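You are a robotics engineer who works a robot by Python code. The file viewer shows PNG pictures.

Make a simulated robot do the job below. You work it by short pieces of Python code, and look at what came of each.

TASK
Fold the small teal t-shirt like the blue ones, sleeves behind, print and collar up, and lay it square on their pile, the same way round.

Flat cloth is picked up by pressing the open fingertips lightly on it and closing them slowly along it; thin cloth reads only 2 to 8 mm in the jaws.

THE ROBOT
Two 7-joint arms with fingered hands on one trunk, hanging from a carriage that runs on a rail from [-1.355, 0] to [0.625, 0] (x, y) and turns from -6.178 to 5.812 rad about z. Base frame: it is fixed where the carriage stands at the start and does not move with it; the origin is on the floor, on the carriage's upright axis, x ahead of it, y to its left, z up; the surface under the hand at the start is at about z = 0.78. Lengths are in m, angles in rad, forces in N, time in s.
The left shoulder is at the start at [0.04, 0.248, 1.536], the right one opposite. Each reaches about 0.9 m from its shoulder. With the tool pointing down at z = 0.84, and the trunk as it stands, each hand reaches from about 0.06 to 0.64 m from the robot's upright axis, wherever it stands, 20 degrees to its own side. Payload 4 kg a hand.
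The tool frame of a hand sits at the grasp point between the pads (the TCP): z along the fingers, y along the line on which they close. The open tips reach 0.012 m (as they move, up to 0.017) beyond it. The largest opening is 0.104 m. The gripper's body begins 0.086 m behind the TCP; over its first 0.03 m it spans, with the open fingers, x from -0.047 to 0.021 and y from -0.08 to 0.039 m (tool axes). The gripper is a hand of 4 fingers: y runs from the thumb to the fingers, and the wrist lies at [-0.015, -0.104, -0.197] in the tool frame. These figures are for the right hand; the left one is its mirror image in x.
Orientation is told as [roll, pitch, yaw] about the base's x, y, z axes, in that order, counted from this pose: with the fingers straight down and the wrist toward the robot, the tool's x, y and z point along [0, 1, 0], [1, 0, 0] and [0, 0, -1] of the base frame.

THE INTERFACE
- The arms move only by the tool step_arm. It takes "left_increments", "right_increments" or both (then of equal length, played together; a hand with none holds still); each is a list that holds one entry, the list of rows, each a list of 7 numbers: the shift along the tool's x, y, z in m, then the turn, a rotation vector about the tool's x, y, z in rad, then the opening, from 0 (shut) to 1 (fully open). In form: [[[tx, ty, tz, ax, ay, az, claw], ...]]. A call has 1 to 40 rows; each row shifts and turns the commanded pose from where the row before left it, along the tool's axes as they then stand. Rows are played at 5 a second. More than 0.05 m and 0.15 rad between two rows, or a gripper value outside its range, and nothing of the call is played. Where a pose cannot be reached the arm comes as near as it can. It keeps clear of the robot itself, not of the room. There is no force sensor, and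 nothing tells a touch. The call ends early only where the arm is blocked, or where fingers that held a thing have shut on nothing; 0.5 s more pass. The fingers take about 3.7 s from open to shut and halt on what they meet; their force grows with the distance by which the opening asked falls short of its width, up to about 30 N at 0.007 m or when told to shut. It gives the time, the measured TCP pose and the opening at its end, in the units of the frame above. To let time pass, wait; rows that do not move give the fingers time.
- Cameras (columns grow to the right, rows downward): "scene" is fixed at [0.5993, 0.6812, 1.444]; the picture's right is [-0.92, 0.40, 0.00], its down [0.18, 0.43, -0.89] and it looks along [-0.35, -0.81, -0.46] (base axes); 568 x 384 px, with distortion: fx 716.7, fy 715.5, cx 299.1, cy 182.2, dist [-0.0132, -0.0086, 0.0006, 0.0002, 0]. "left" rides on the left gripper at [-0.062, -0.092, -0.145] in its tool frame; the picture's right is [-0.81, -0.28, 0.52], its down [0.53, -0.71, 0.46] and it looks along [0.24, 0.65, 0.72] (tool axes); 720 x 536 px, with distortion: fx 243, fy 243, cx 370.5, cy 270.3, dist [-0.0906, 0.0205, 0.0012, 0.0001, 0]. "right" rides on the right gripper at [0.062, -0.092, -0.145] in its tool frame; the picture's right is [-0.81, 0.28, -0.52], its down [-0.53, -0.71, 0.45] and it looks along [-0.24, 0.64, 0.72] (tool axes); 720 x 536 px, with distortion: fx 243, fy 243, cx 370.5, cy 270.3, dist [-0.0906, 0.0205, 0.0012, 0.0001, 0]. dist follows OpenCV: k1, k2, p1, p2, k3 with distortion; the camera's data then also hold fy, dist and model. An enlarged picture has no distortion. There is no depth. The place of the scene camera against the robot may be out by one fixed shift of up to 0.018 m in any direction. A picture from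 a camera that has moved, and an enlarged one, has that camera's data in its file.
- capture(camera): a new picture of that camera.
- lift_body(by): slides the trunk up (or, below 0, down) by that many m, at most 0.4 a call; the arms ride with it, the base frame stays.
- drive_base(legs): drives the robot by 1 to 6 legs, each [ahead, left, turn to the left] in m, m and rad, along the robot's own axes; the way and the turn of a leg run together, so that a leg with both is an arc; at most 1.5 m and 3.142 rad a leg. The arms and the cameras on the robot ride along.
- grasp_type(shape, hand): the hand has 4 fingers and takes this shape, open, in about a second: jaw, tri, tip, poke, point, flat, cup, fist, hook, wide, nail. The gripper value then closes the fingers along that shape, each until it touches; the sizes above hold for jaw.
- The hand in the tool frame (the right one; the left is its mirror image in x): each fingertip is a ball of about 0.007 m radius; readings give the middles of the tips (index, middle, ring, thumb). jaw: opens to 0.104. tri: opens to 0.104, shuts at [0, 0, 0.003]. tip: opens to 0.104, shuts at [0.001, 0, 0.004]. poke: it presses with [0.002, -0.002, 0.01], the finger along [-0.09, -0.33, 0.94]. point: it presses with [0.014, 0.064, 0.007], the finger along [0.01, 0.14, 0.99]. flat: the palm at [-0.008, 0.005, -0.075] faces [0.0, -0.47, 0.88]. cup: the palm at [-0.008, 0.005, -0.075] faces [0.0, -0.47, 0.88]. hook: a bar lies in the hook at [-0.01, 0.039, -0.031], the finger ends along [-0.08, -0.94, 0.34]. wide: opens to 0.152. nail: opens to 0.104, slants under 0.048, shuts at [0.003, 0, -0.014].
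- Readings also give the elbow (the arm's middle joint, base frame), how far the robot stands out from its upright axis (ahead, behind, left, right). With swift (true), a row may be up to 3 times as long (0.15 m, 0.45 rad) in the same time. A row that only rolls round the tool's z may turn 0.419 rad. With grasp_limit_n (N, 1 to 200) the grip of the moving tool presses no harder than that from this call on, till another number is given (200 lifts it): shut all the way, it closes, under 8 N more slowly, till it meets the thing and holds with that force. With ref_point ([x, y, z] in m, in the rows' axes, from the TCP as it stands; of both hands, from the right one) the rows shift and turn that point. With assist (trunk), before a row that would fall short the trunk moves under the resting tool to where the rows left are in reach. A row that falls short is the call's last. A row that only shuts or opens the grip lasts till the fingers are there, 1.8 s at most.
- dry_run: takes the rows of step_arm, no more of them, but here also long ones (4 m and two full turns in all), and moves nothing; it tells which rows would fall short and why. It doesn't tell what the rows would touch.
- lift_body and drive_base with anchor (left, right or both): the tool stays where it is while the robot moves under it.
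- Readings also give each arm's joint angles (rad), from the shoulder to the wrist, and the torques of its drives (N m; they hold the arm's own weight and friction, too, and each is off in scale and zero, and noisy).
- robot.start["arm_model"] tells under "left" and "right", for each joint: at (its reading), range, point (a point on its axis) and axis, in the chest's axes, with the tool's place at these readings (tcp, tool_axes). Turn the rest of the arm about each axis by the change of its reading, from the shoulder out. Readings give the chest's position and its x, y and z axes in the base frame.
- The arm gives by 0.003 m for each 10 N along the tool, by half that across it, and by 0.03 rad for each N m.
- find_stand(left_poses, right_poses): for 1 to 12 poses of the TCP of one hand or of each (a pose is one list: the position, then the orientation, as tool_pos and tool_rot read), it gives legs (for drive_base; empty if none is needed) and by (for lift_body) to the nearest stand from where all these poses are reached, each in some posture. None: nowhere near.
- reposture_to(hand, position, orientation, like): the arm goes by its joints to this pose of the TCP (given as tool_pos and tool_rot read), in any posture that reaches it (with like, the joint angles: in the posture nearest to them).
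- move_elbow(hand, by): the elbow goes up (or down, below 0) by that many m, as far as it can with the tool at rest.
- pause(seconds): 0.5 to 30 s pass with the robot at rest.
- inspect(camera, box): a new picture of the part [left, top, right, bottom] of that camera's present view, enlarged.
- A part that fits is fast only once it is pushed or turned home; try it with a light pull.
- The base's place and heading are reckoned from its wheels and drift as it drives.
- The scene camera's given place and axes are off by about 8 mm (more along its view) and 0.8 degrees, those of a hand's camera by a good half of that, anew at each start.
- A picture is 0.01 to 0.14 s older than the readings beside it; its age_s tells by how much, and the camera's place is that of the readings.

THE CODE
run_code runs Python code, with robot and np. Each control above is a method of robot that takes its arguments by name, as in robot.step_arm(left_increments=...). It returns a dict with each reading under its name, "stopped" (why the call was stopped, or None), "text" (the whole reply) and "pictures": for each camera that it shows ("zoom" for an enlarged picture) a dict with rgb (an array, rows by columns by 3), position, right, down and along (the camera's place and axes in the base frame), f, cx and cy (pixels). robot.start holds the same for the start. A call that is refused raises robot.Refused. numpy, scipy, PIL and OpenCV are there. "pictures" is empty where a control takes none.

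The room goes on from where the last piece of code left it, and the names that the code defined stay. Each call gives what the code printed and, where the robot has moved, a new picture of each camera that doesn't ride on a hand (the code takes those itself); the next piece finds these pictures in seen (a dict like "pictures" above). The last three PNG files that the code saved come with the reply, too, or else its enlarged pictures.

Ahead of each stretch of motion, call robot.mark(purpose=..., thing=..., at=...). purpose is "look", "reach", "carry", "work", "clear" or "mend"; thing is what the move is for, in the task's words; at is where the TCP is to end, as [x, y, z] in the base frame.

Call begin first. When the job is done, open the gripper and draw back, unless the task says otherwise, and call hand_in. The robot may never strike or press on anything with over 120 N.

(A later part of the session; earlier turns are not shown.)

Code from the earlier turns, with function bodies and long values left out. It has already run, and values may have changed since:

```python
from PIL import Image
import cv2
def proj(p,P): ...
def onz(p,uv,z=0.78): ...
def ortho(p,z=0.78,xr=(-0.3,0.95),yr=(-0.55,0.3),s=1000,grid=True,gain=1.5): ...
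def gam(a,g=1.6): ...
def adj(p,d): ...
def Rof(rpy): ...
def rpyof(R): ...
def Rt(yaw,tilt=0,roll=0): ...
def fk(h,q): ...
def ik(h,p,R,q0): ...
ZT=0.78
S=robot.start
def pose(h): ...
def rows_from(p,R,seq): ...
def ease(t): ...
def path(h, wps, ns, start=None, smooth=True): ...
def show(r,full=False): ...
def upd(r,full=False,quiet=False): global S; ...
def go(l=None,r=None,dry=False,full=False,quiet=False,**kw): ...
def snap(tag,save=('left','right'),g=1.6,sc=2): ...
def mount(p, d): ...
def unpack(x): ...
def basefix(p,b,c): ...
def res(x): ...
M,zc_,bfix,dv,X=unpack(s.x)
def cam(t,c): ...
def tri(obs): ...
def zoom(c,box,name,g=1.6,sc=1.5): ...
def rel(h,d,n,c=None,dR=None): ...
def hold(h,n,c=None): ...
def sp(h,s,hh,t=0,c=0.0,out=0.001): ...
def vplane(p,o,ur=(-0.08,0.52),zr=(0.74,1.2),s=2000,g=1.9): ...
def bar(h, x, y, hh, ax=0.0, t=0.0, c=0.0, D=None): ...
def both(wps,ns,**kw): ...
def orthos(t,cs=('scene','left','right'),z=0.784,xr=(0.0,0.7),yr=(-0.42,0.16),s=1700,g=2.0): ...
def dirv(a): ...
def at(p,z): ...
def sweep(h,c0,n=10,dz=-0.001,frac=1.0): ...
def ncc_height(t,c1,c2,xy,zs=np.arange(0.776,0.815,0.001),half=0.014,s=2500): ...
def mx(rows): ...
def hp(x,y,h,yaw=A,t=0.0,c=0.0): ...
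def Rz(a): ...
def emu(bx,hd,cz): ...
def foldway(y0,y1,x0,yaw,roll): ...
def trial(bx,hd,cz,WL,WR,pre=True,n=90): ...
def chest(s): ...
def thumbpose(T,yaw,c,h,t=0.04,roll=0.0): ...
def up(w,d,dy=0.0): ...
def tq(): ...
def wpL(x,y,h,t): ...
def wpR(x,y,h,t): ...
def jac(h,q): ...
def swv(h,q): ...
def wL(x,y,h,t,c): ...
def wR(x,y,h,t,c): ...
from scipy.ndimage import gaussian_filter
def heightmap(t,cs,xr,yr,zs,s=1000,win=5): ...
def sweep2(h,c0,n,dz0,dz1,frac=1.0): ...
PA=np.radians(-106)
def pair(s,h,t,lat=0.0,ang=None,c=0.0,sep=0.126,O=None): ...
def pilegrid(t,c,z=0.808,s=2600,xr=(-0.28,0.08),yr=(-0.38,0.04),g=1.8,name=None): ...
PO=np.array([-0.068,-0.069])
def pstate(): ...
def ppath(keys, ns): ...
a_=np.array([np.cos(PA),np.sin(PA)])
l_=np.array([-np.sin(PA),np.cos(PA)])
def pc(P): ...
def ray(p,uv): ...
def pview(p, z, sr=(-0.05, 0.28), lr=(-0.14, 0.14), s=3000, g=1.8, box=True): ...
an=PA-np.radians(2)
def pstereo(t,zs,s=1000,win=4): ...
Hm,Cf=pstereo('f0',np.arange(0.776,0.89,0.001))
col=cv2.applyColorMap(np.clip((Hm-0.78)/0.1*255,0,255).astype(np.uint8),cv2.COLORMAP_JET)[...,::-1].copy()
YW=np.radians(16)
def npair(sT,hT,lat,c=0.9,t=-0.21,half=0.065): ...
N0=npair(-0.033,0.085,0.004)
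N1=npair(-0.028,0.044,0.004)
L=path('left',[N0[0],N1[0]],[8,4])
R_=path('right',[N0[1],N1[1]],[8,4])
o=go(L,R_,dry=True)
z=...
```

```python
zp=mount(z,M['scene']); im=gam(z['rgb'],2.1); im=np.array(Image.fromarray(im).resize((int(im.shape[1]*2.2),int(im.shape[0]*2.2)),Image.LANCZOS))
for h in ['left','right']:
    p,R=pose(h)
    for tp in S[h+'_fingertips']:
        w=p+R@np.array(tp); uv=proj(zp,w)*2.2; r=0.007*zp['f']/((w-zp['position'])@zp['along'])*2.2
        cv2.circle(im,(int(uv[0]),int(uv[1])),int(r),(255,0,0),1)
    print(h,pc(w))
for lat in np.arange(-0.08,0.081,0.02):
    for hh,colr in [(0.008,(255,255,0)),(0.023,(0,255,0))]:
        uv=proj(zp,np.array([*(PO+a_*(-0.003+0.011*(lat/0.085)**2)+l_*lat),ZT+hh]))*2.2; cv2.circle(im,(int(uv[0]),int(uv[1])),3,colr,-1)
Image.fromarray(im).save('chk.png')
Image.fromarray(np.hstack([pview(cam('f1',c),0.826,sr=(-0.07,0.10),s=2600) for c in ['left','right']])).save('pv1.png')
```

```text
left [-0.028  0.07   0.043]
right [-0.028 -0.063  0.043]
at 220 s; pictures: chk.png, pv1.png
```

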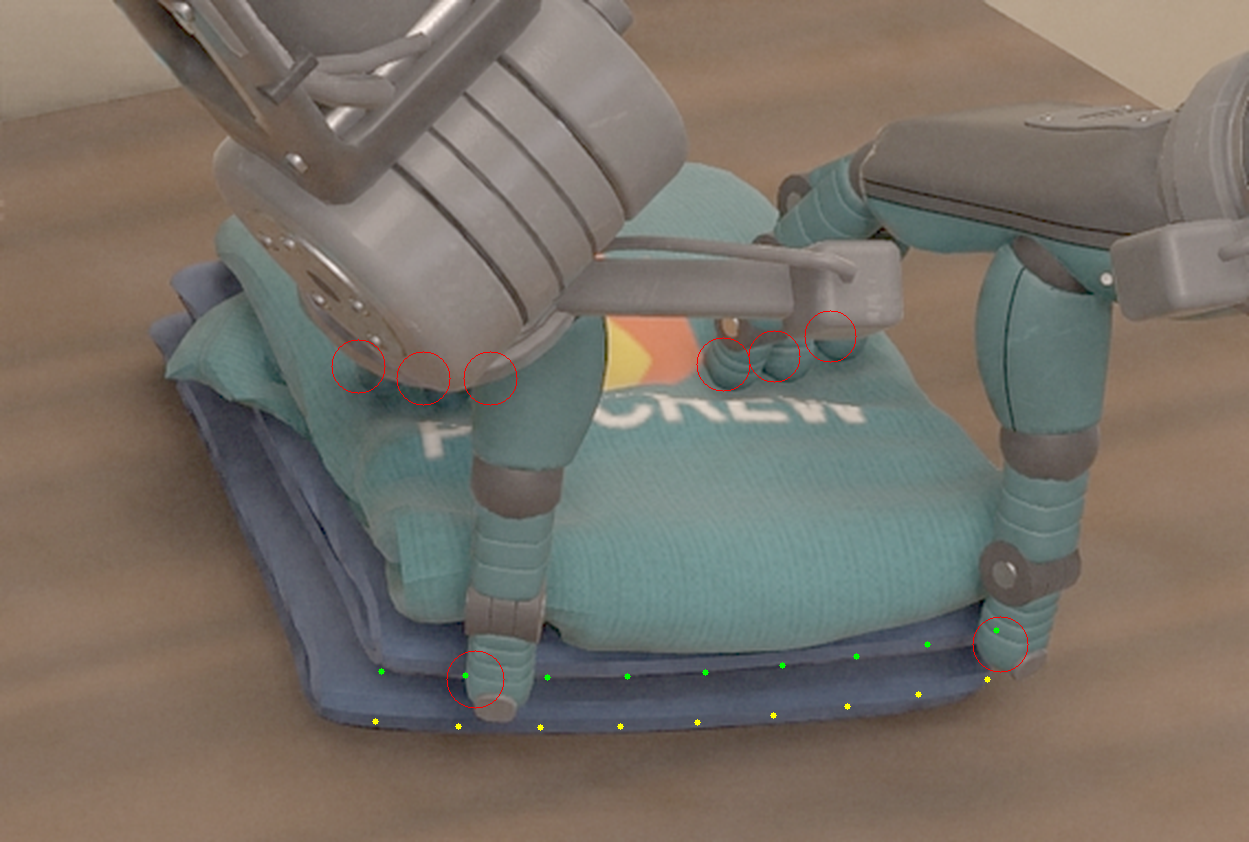

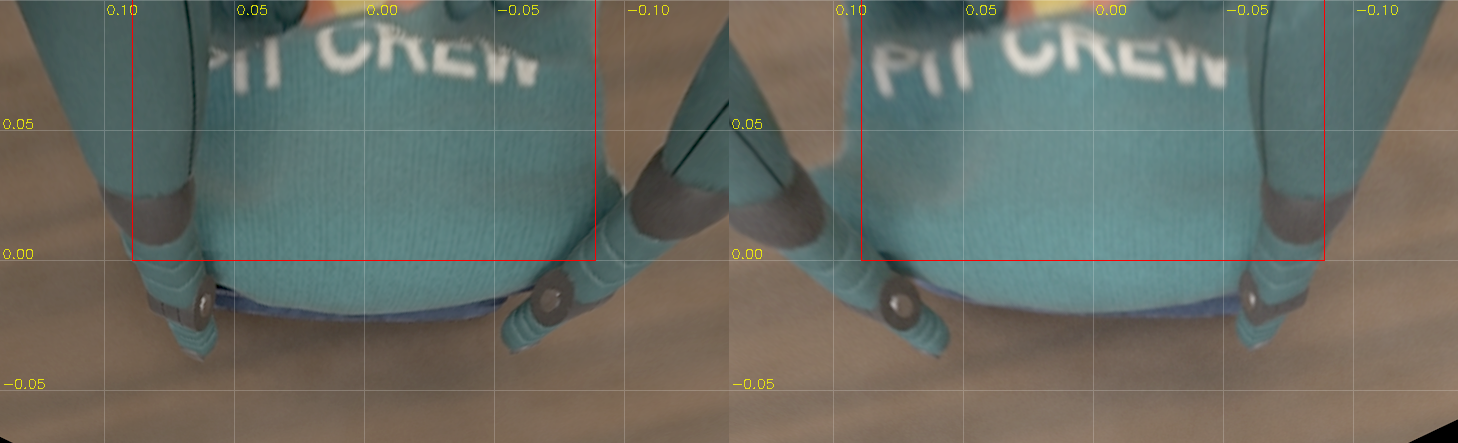

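```python
N2=npair(0.001,0.045,-0.001,c=0.82,t=-0.21)
L=path('left',[N2[0]],[8]); R_=path('right',[N2[1]],[8])
go(L,R_); tq(); snap('f2',save=())
z=zoom('scene',[390,150,568,280],'z_push',g=2.1,sc=2.2)
Image.fromarray(np.hstack([pview(cam('f2',c),0.826,sr=(-0.07,0.10),s=2600) for c in ['left','right']])).save('pv1.png')
```

```text
t 221.8 stopped None base [-0.0634, 0.0022, -1.885] chest z 1.5864 out [0.25, 0.21, 0.4, 0.31]
left [-0.0319, -0.1293, 0.8384] [-0.079, -0.206, -2.133] w 0.0699 elbow [0.266, 0.001, 1.3]
right [-0.132, -0.1004, 0.838] [0.075, -0.209, -1.567] w 0.0844 elbow [-0.2411, 0.2009, 1.3129]
left [-3.75, -0.92, -1.46, 3.56, -0.54, -0.49, 0.07] [[-0.0058, 0.0417, 0.0039], [0.011, 0.0416, 0.0031], [0.0273, 0.0374, 0.0005], [-0.0001, -0.0404, 0.003]]
right [-6.5, -2.81, -3.2, 4.99, -0.13, 0.79, 0.15] [[0.0055, 0.0493, 0.0048], [-0.0111, 0.0504, 0.0049], [-0.0269, 0.0499, -0.0005], [0.0, -0.0506, 0.003]]
at 222 s; pictures: scene, z_push.png, pv1.png
```

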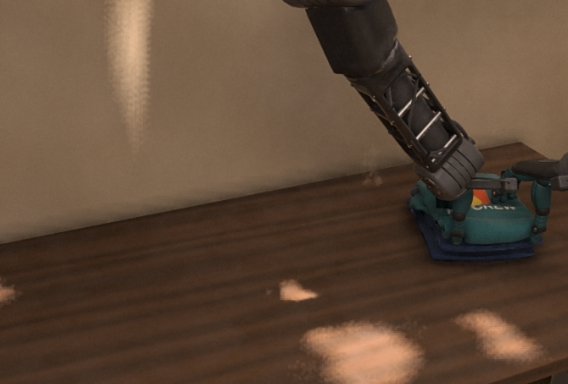

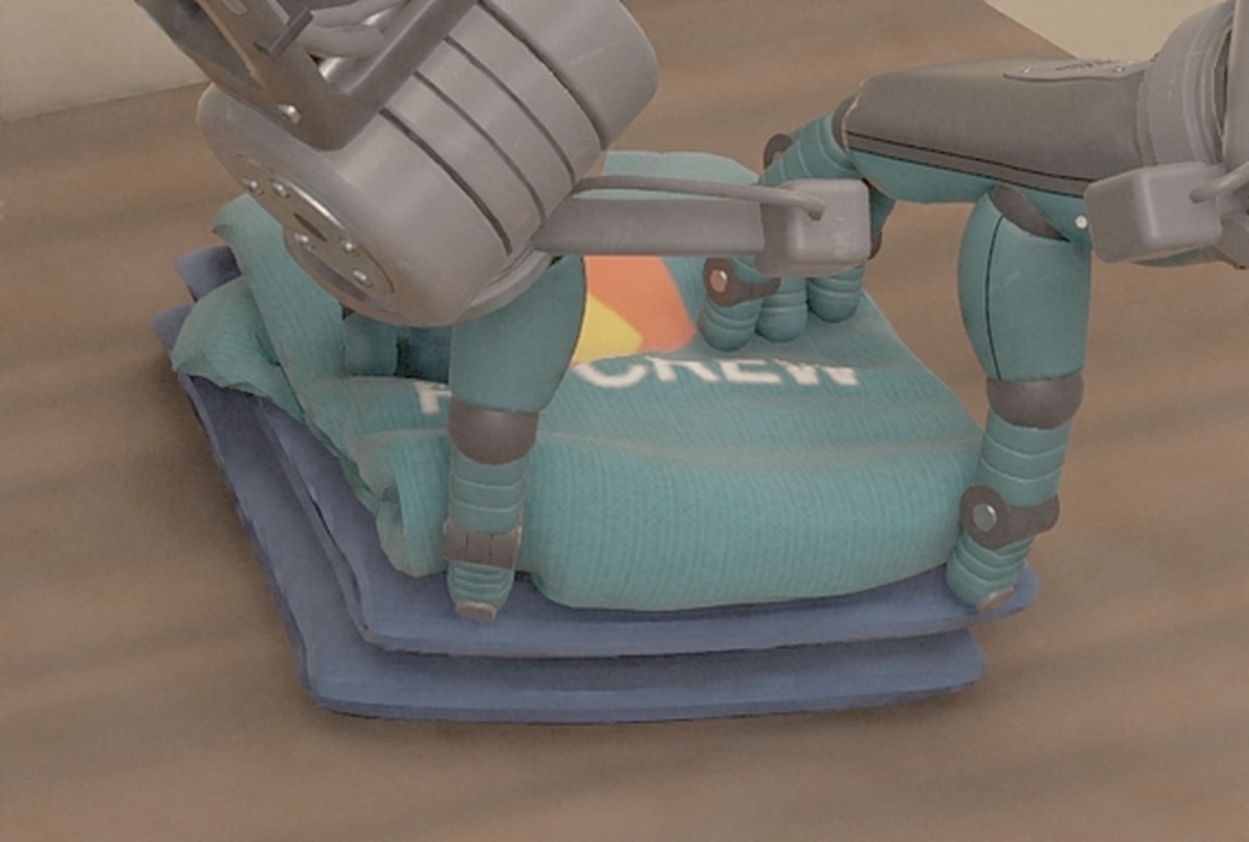

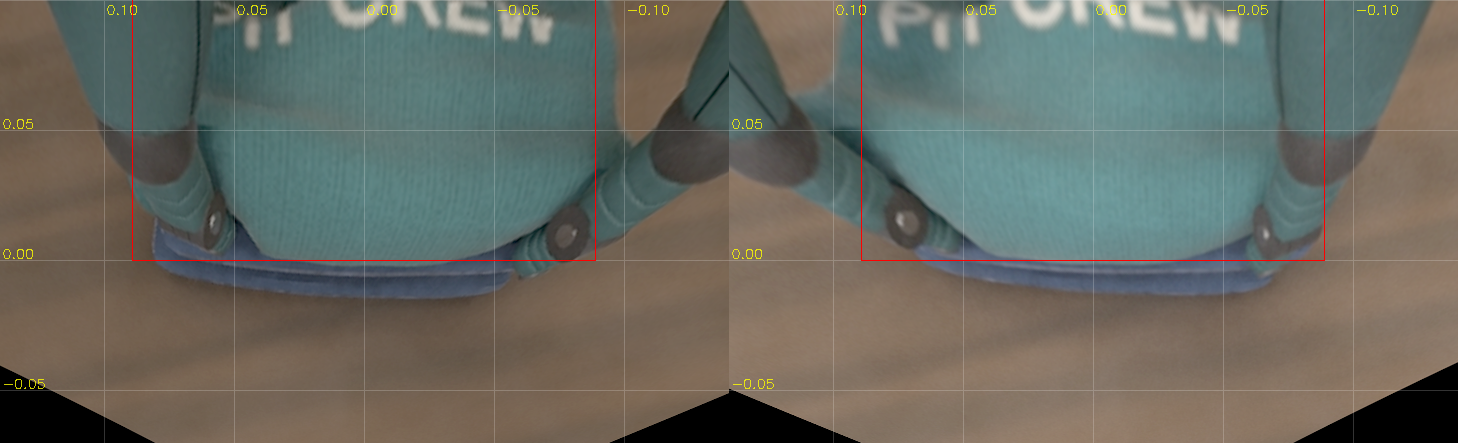

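```python
robot.mark(purpose="clear", thing="teal t-shirt on the pile", at=[0.05,-0.14,0.98])
N3=npair(-0.007,0.092,-0.001,c=0.88,t=-0.2,half=0.068)
F=pair(0.04,0.20,0.05,0.0,PA,0.9,0.26)
L=path('left',[N3[0],F[0]],[5,7]); R_=path('right',[N3[1],F[1]],[5,7])
print(mx(L),mx(R_))
o=go(L,R_,dry=True)
if 'every row is in reach' in o['text']:
    go(L,R_); snap('f3',save=())
    Image.fromarray(np.hstack([pview(cam('f3',c),0.835,s=2600) for c in ['left','right']])).save('pv1.png')
    z=zoom('scene',[390,150,568,280],'z_end',g=2.1,sc=2.2)
```

```text
(np.float64(0.024), np.float64(0.058)) (np.float64(0.024), np.float64(0.057))
every row is in reach
left fingertips at the last pose, as now bent (base frame): [[0.015, -0.172, 0.974], [0.029, -0.182, 0.973], [0.044, -0.189, 0.976], [0.071, -0.11, 0.978]]
right fingertips at the last pose, as now bent (base frame): [[-0.193, -0.12, 0.973], [-0.21, -0.122, 0.973], [-0.226, -0.123, 0.976], [-0.21, -0.02, 0.979]]
t 224.7 stopped None base [-0.0634, 0.0022, -1.885] chest z 1.5864 out [0.25, 0.3, 0.51, 0.31]
left [0.0456, -0.1425, 0.9798] [-0.04, 0.047, -2.232] w 0.0946 elbow [0.3901, 0.01, 1.391]
right [-0.2048, -0.0709, 0.9801] [0.045, 0.051, -1.468] w 0.0907 elbow [-0.2291, 0.2949, 1.4028]
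at 225 s; pictures: scene, pv1.png, z_end.png
```

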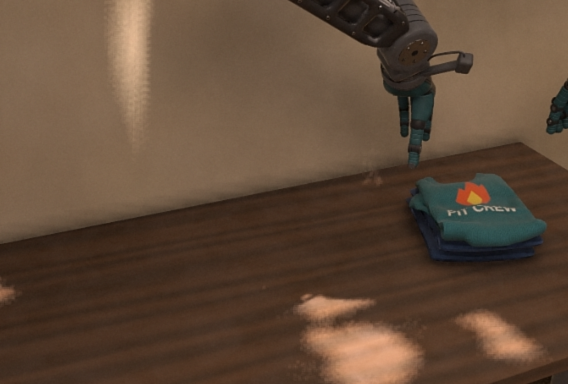

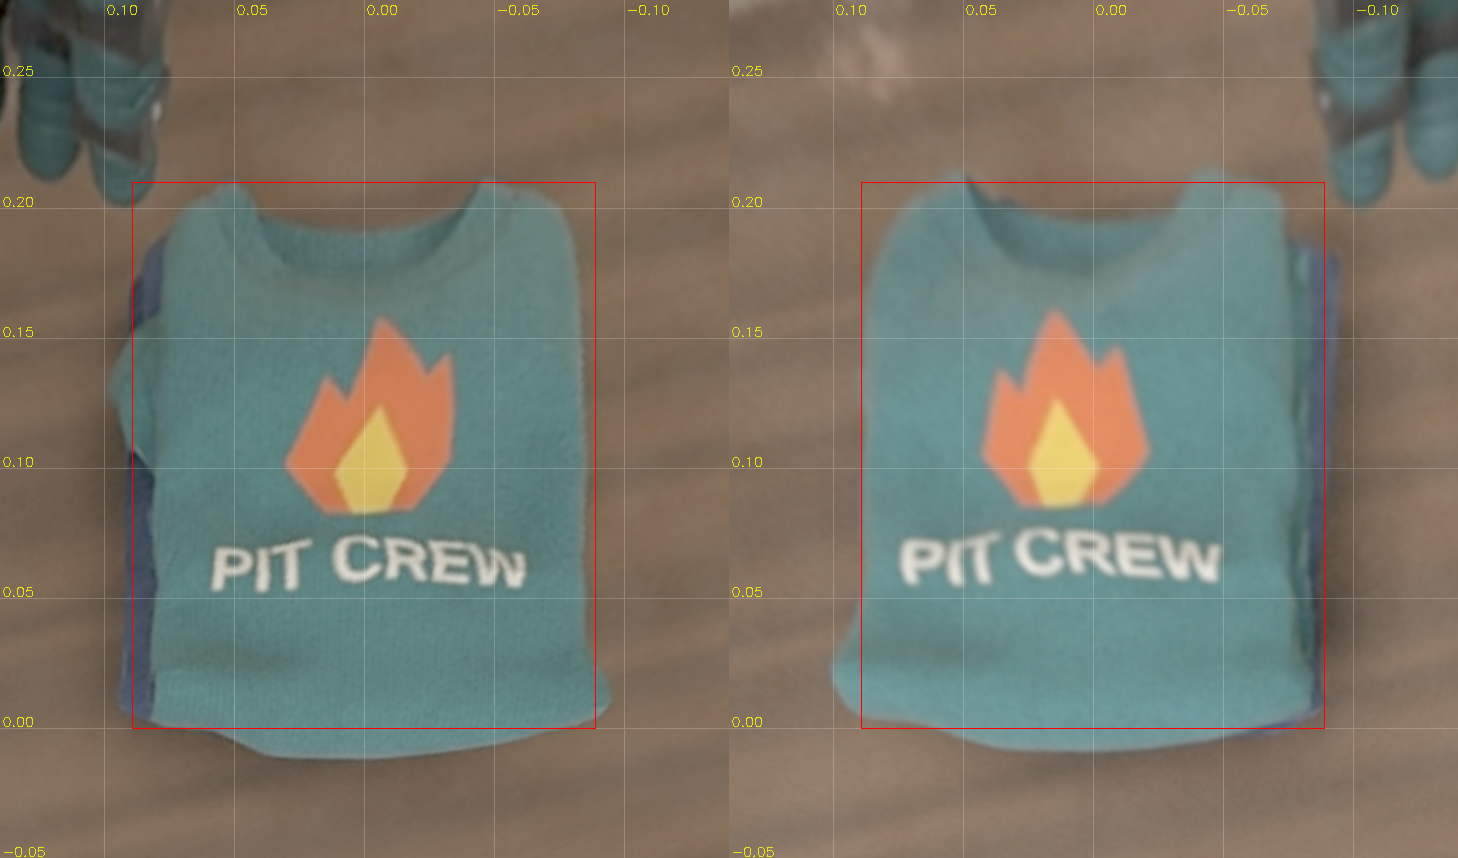

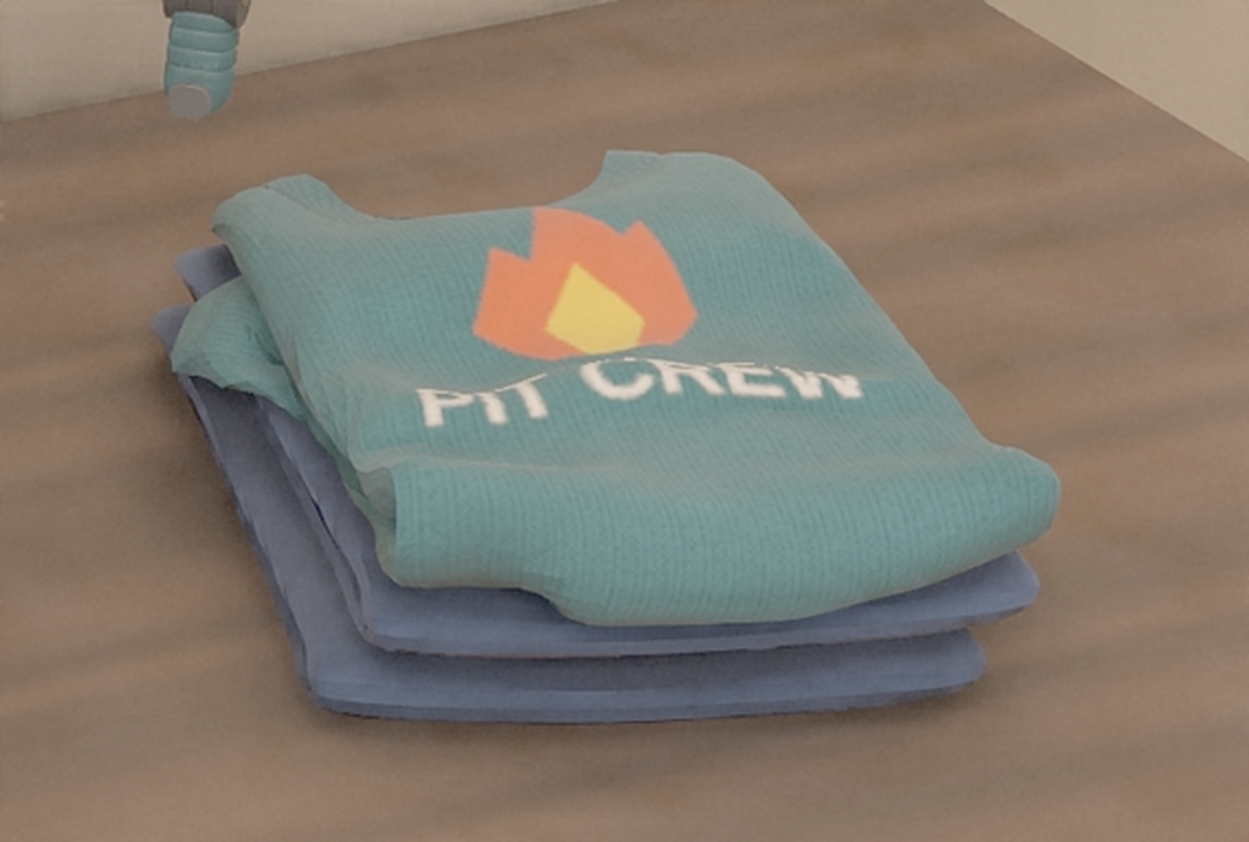

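```python
Hm,Cf=pstereo('f3',np.arange(0.80,0.885,0.001))
print('lat',np.round(np.arange(0.08,-0.081,-0.02),2))
for s_ in np.arange(0.20,-0.001,-0.02):
    print(round(s_,2),[(int(round((Hm[int((0.25-s_)*1000),int((0.13-x)*1000)]-0.78)*1000)) if Cf[int((0.25-s_)*1000),int((0.13-x)*1000)]>0.72 else None) for x in np.arange(0.08,-0.081,-0.02)])
cl,cr=cam('f3','left'),cam('f3','right')
def W3(s,lat,z): return np.array([*(PO+a_*s+l_*lat),z])
def px(u,v,right=False): return (0.28-v/2600, 0.14-(u-(729 if right else 0))/2600)
for nm,pl,pr in [('collar tip L',(232,182),(962,173)),('collar tip R',(484,178),(1196,172)),('flame tip',(380,317),(1054,311)),('yellow tip',(380,406),(1056,398)),('flame base',(365,513),(1060,507)),('P foot',(217,590),(908,585)),('W foot',(520,587),(1213,582)),('fold corner R',(610,705),(1312,705))]:
    X,res=tri([(cl,proj(cl,W3(*px(*pl),0.835))),(cr,proj(cr,W3(*px(*pr,True),0.835)))]); print(nm,pc(X),res)
zl=zoom('left',[360,150,600,380],'z_l',g=1.9,sc=1.5); zr=zoom('right',[130,150,370,380],'z_r',g=1.7,sc=1.5)
Image.fromarray(np.hstack([pview(cam('f3',c),0.805,s=2600) for c in ['left','right']])).save('pv2.png')
```

```text
lat [ 0.08  0.06  0.04  0.02 -0.   -0.02 -0.04 -0.06 -0.08]
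0.2 [None, 64, None, None, None, 59, None, 54, None]
0.18 [None, None, 55, 48, None, None, None, None, None]
0.16 [None, None, None, None, None, None, 75, None, None]
0.14 [None, None, None, None, 80, 65, None, None, None]
0.12 [None, None, None, None, 82, 82, None, None, None]
0.1 [None, None, 76, 78, 76, 72, 72, None, None]
0.08 [None, None, None, None, 23, 73, 57, None, None]
0.06 [None, None, None, None, 21, 20, 34, 72, None]
0.04 [None, 20, 104, 72, None, 65, 60, None, None]
0.02 [None, 71, None, None, None, None, None, None, None]
0.0 [39, 53, 48, 58, 94, 74, 75, 74, None]
collar tip L [0.213 0.05  0.054] [[-0.6, -0.5], [-0.5, 0.5]]
collar tip R [ 0.205 -0.042  0.064] [[-0.4, -0.4], [-0.4, 0.4]]
flame tip [0.14  0.004 0.081] [[-0.6, -0.5], [-0.6, 0.5]]
yellow tip [0.109 0.003 0.08 ] [[-0.9, -0.7], [-0.9, 0.7]]
flame base [0.076 0.006 0.072] [[-0.8, -0.6], [-0.7, 0.6]]
P foot [0.047 0.06  0.074] [[-0.7, -0.6], [-0.7, 0.5]]
W foot [ 0.048 -0.05   0.073] [[-0.7, -0.5], [-0.7, 0.6]]
fold corner R [ 0.006 -0.085  0.069] [[-0.1, -0.1], [-0.1, 0.1]]
at 225 s; pictures: z_l.png, z_r.png, pv2.png
```

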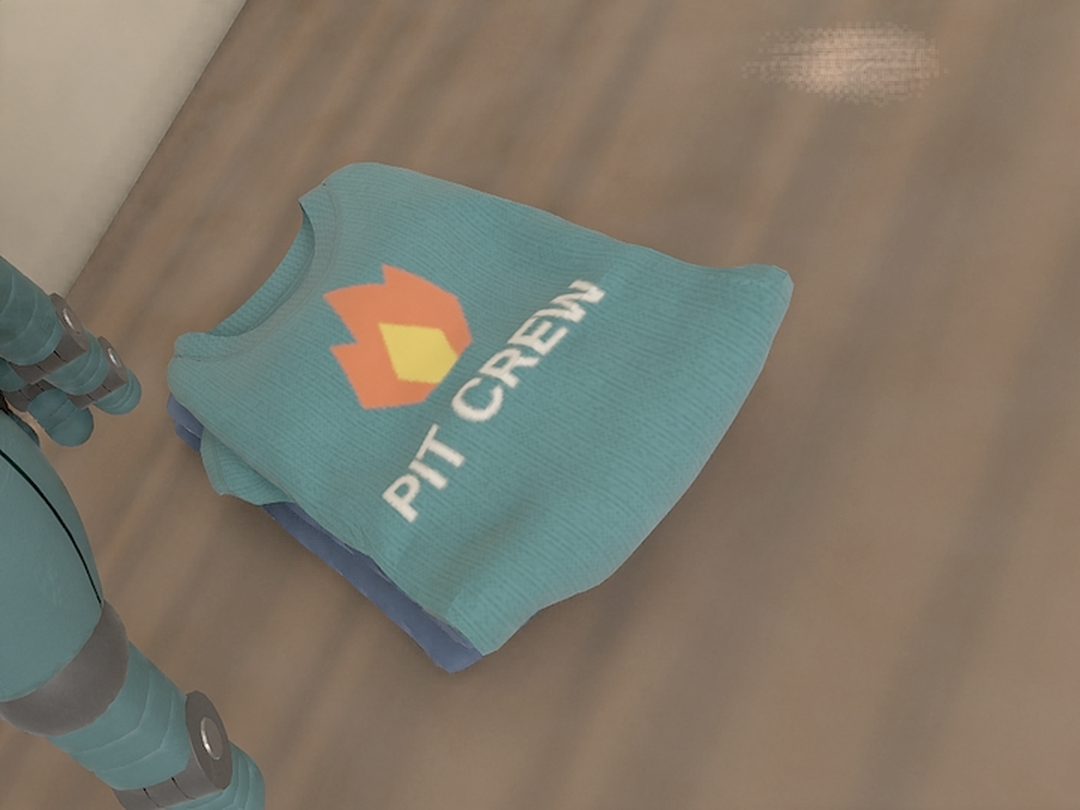

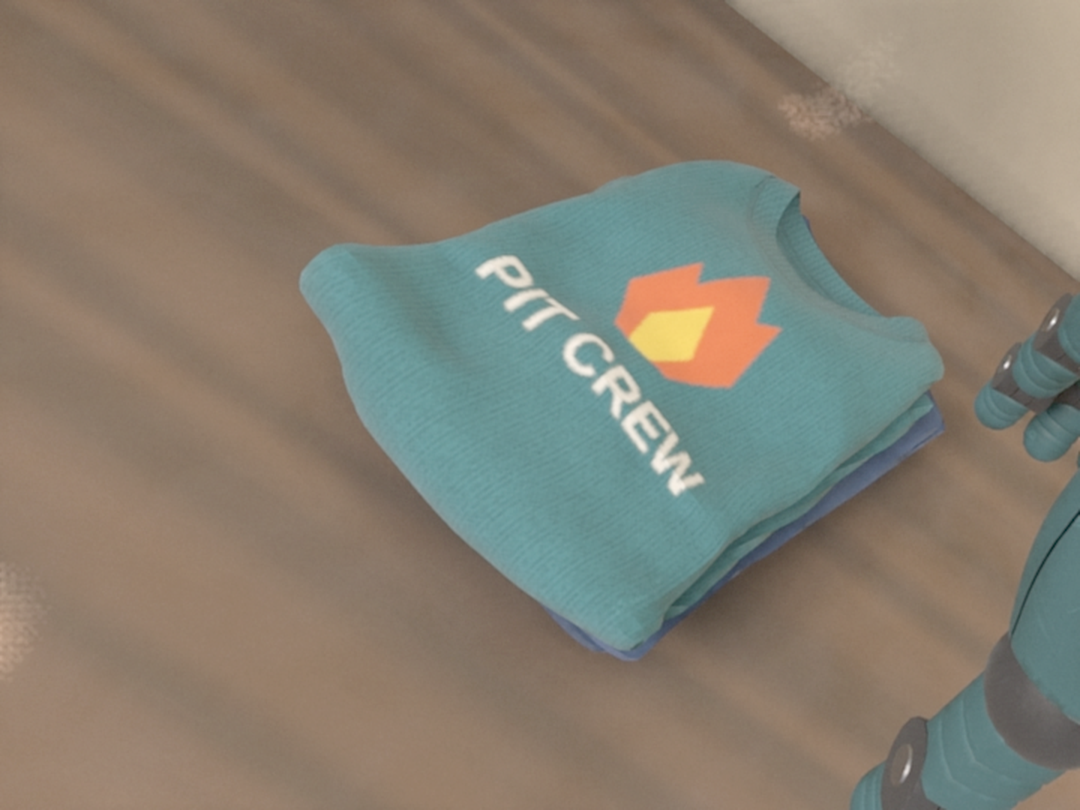

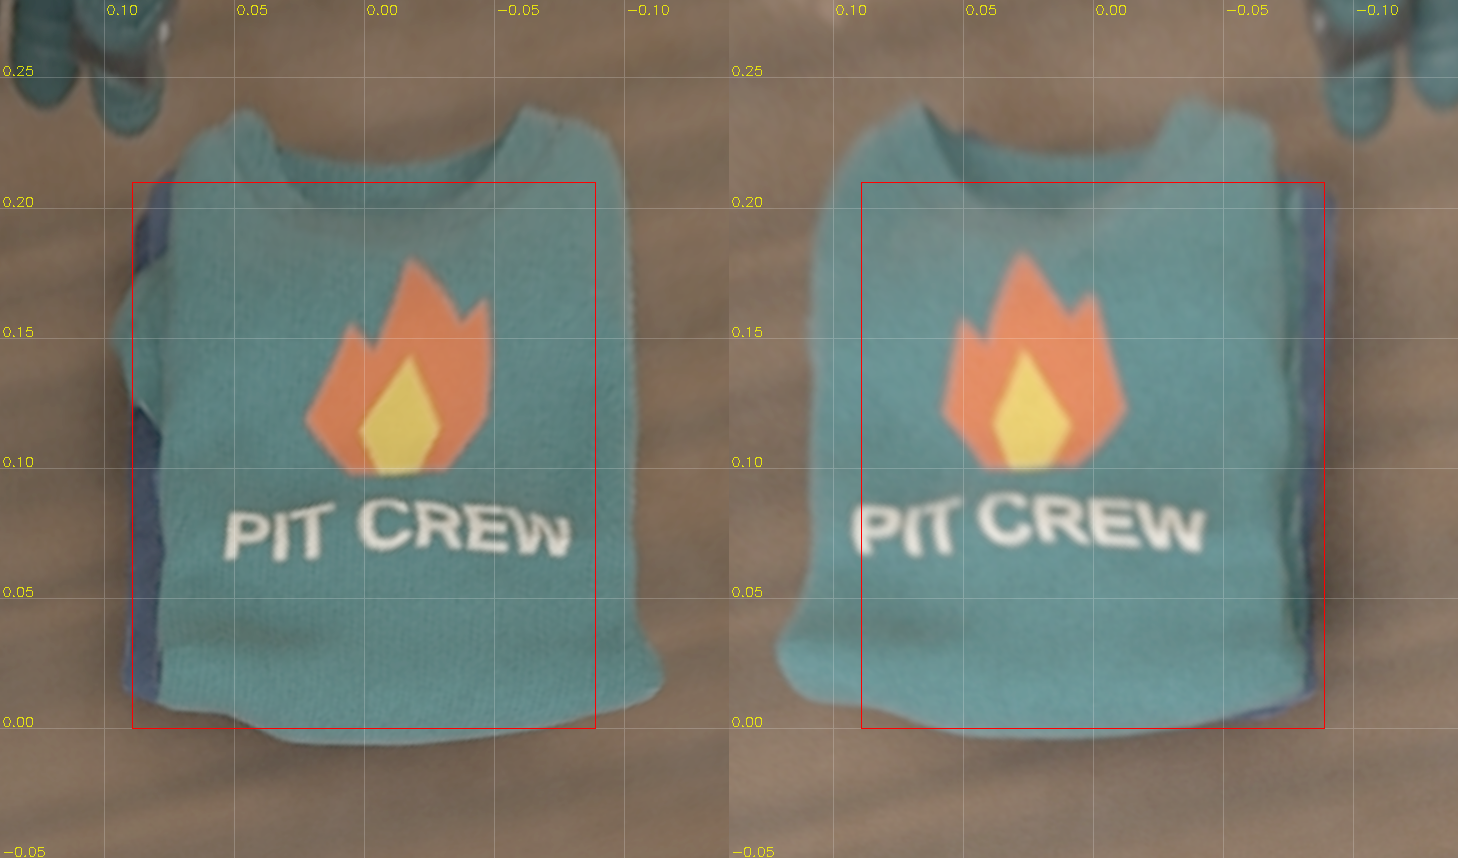

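Request:
hand_in()

```text
Handed in.
```

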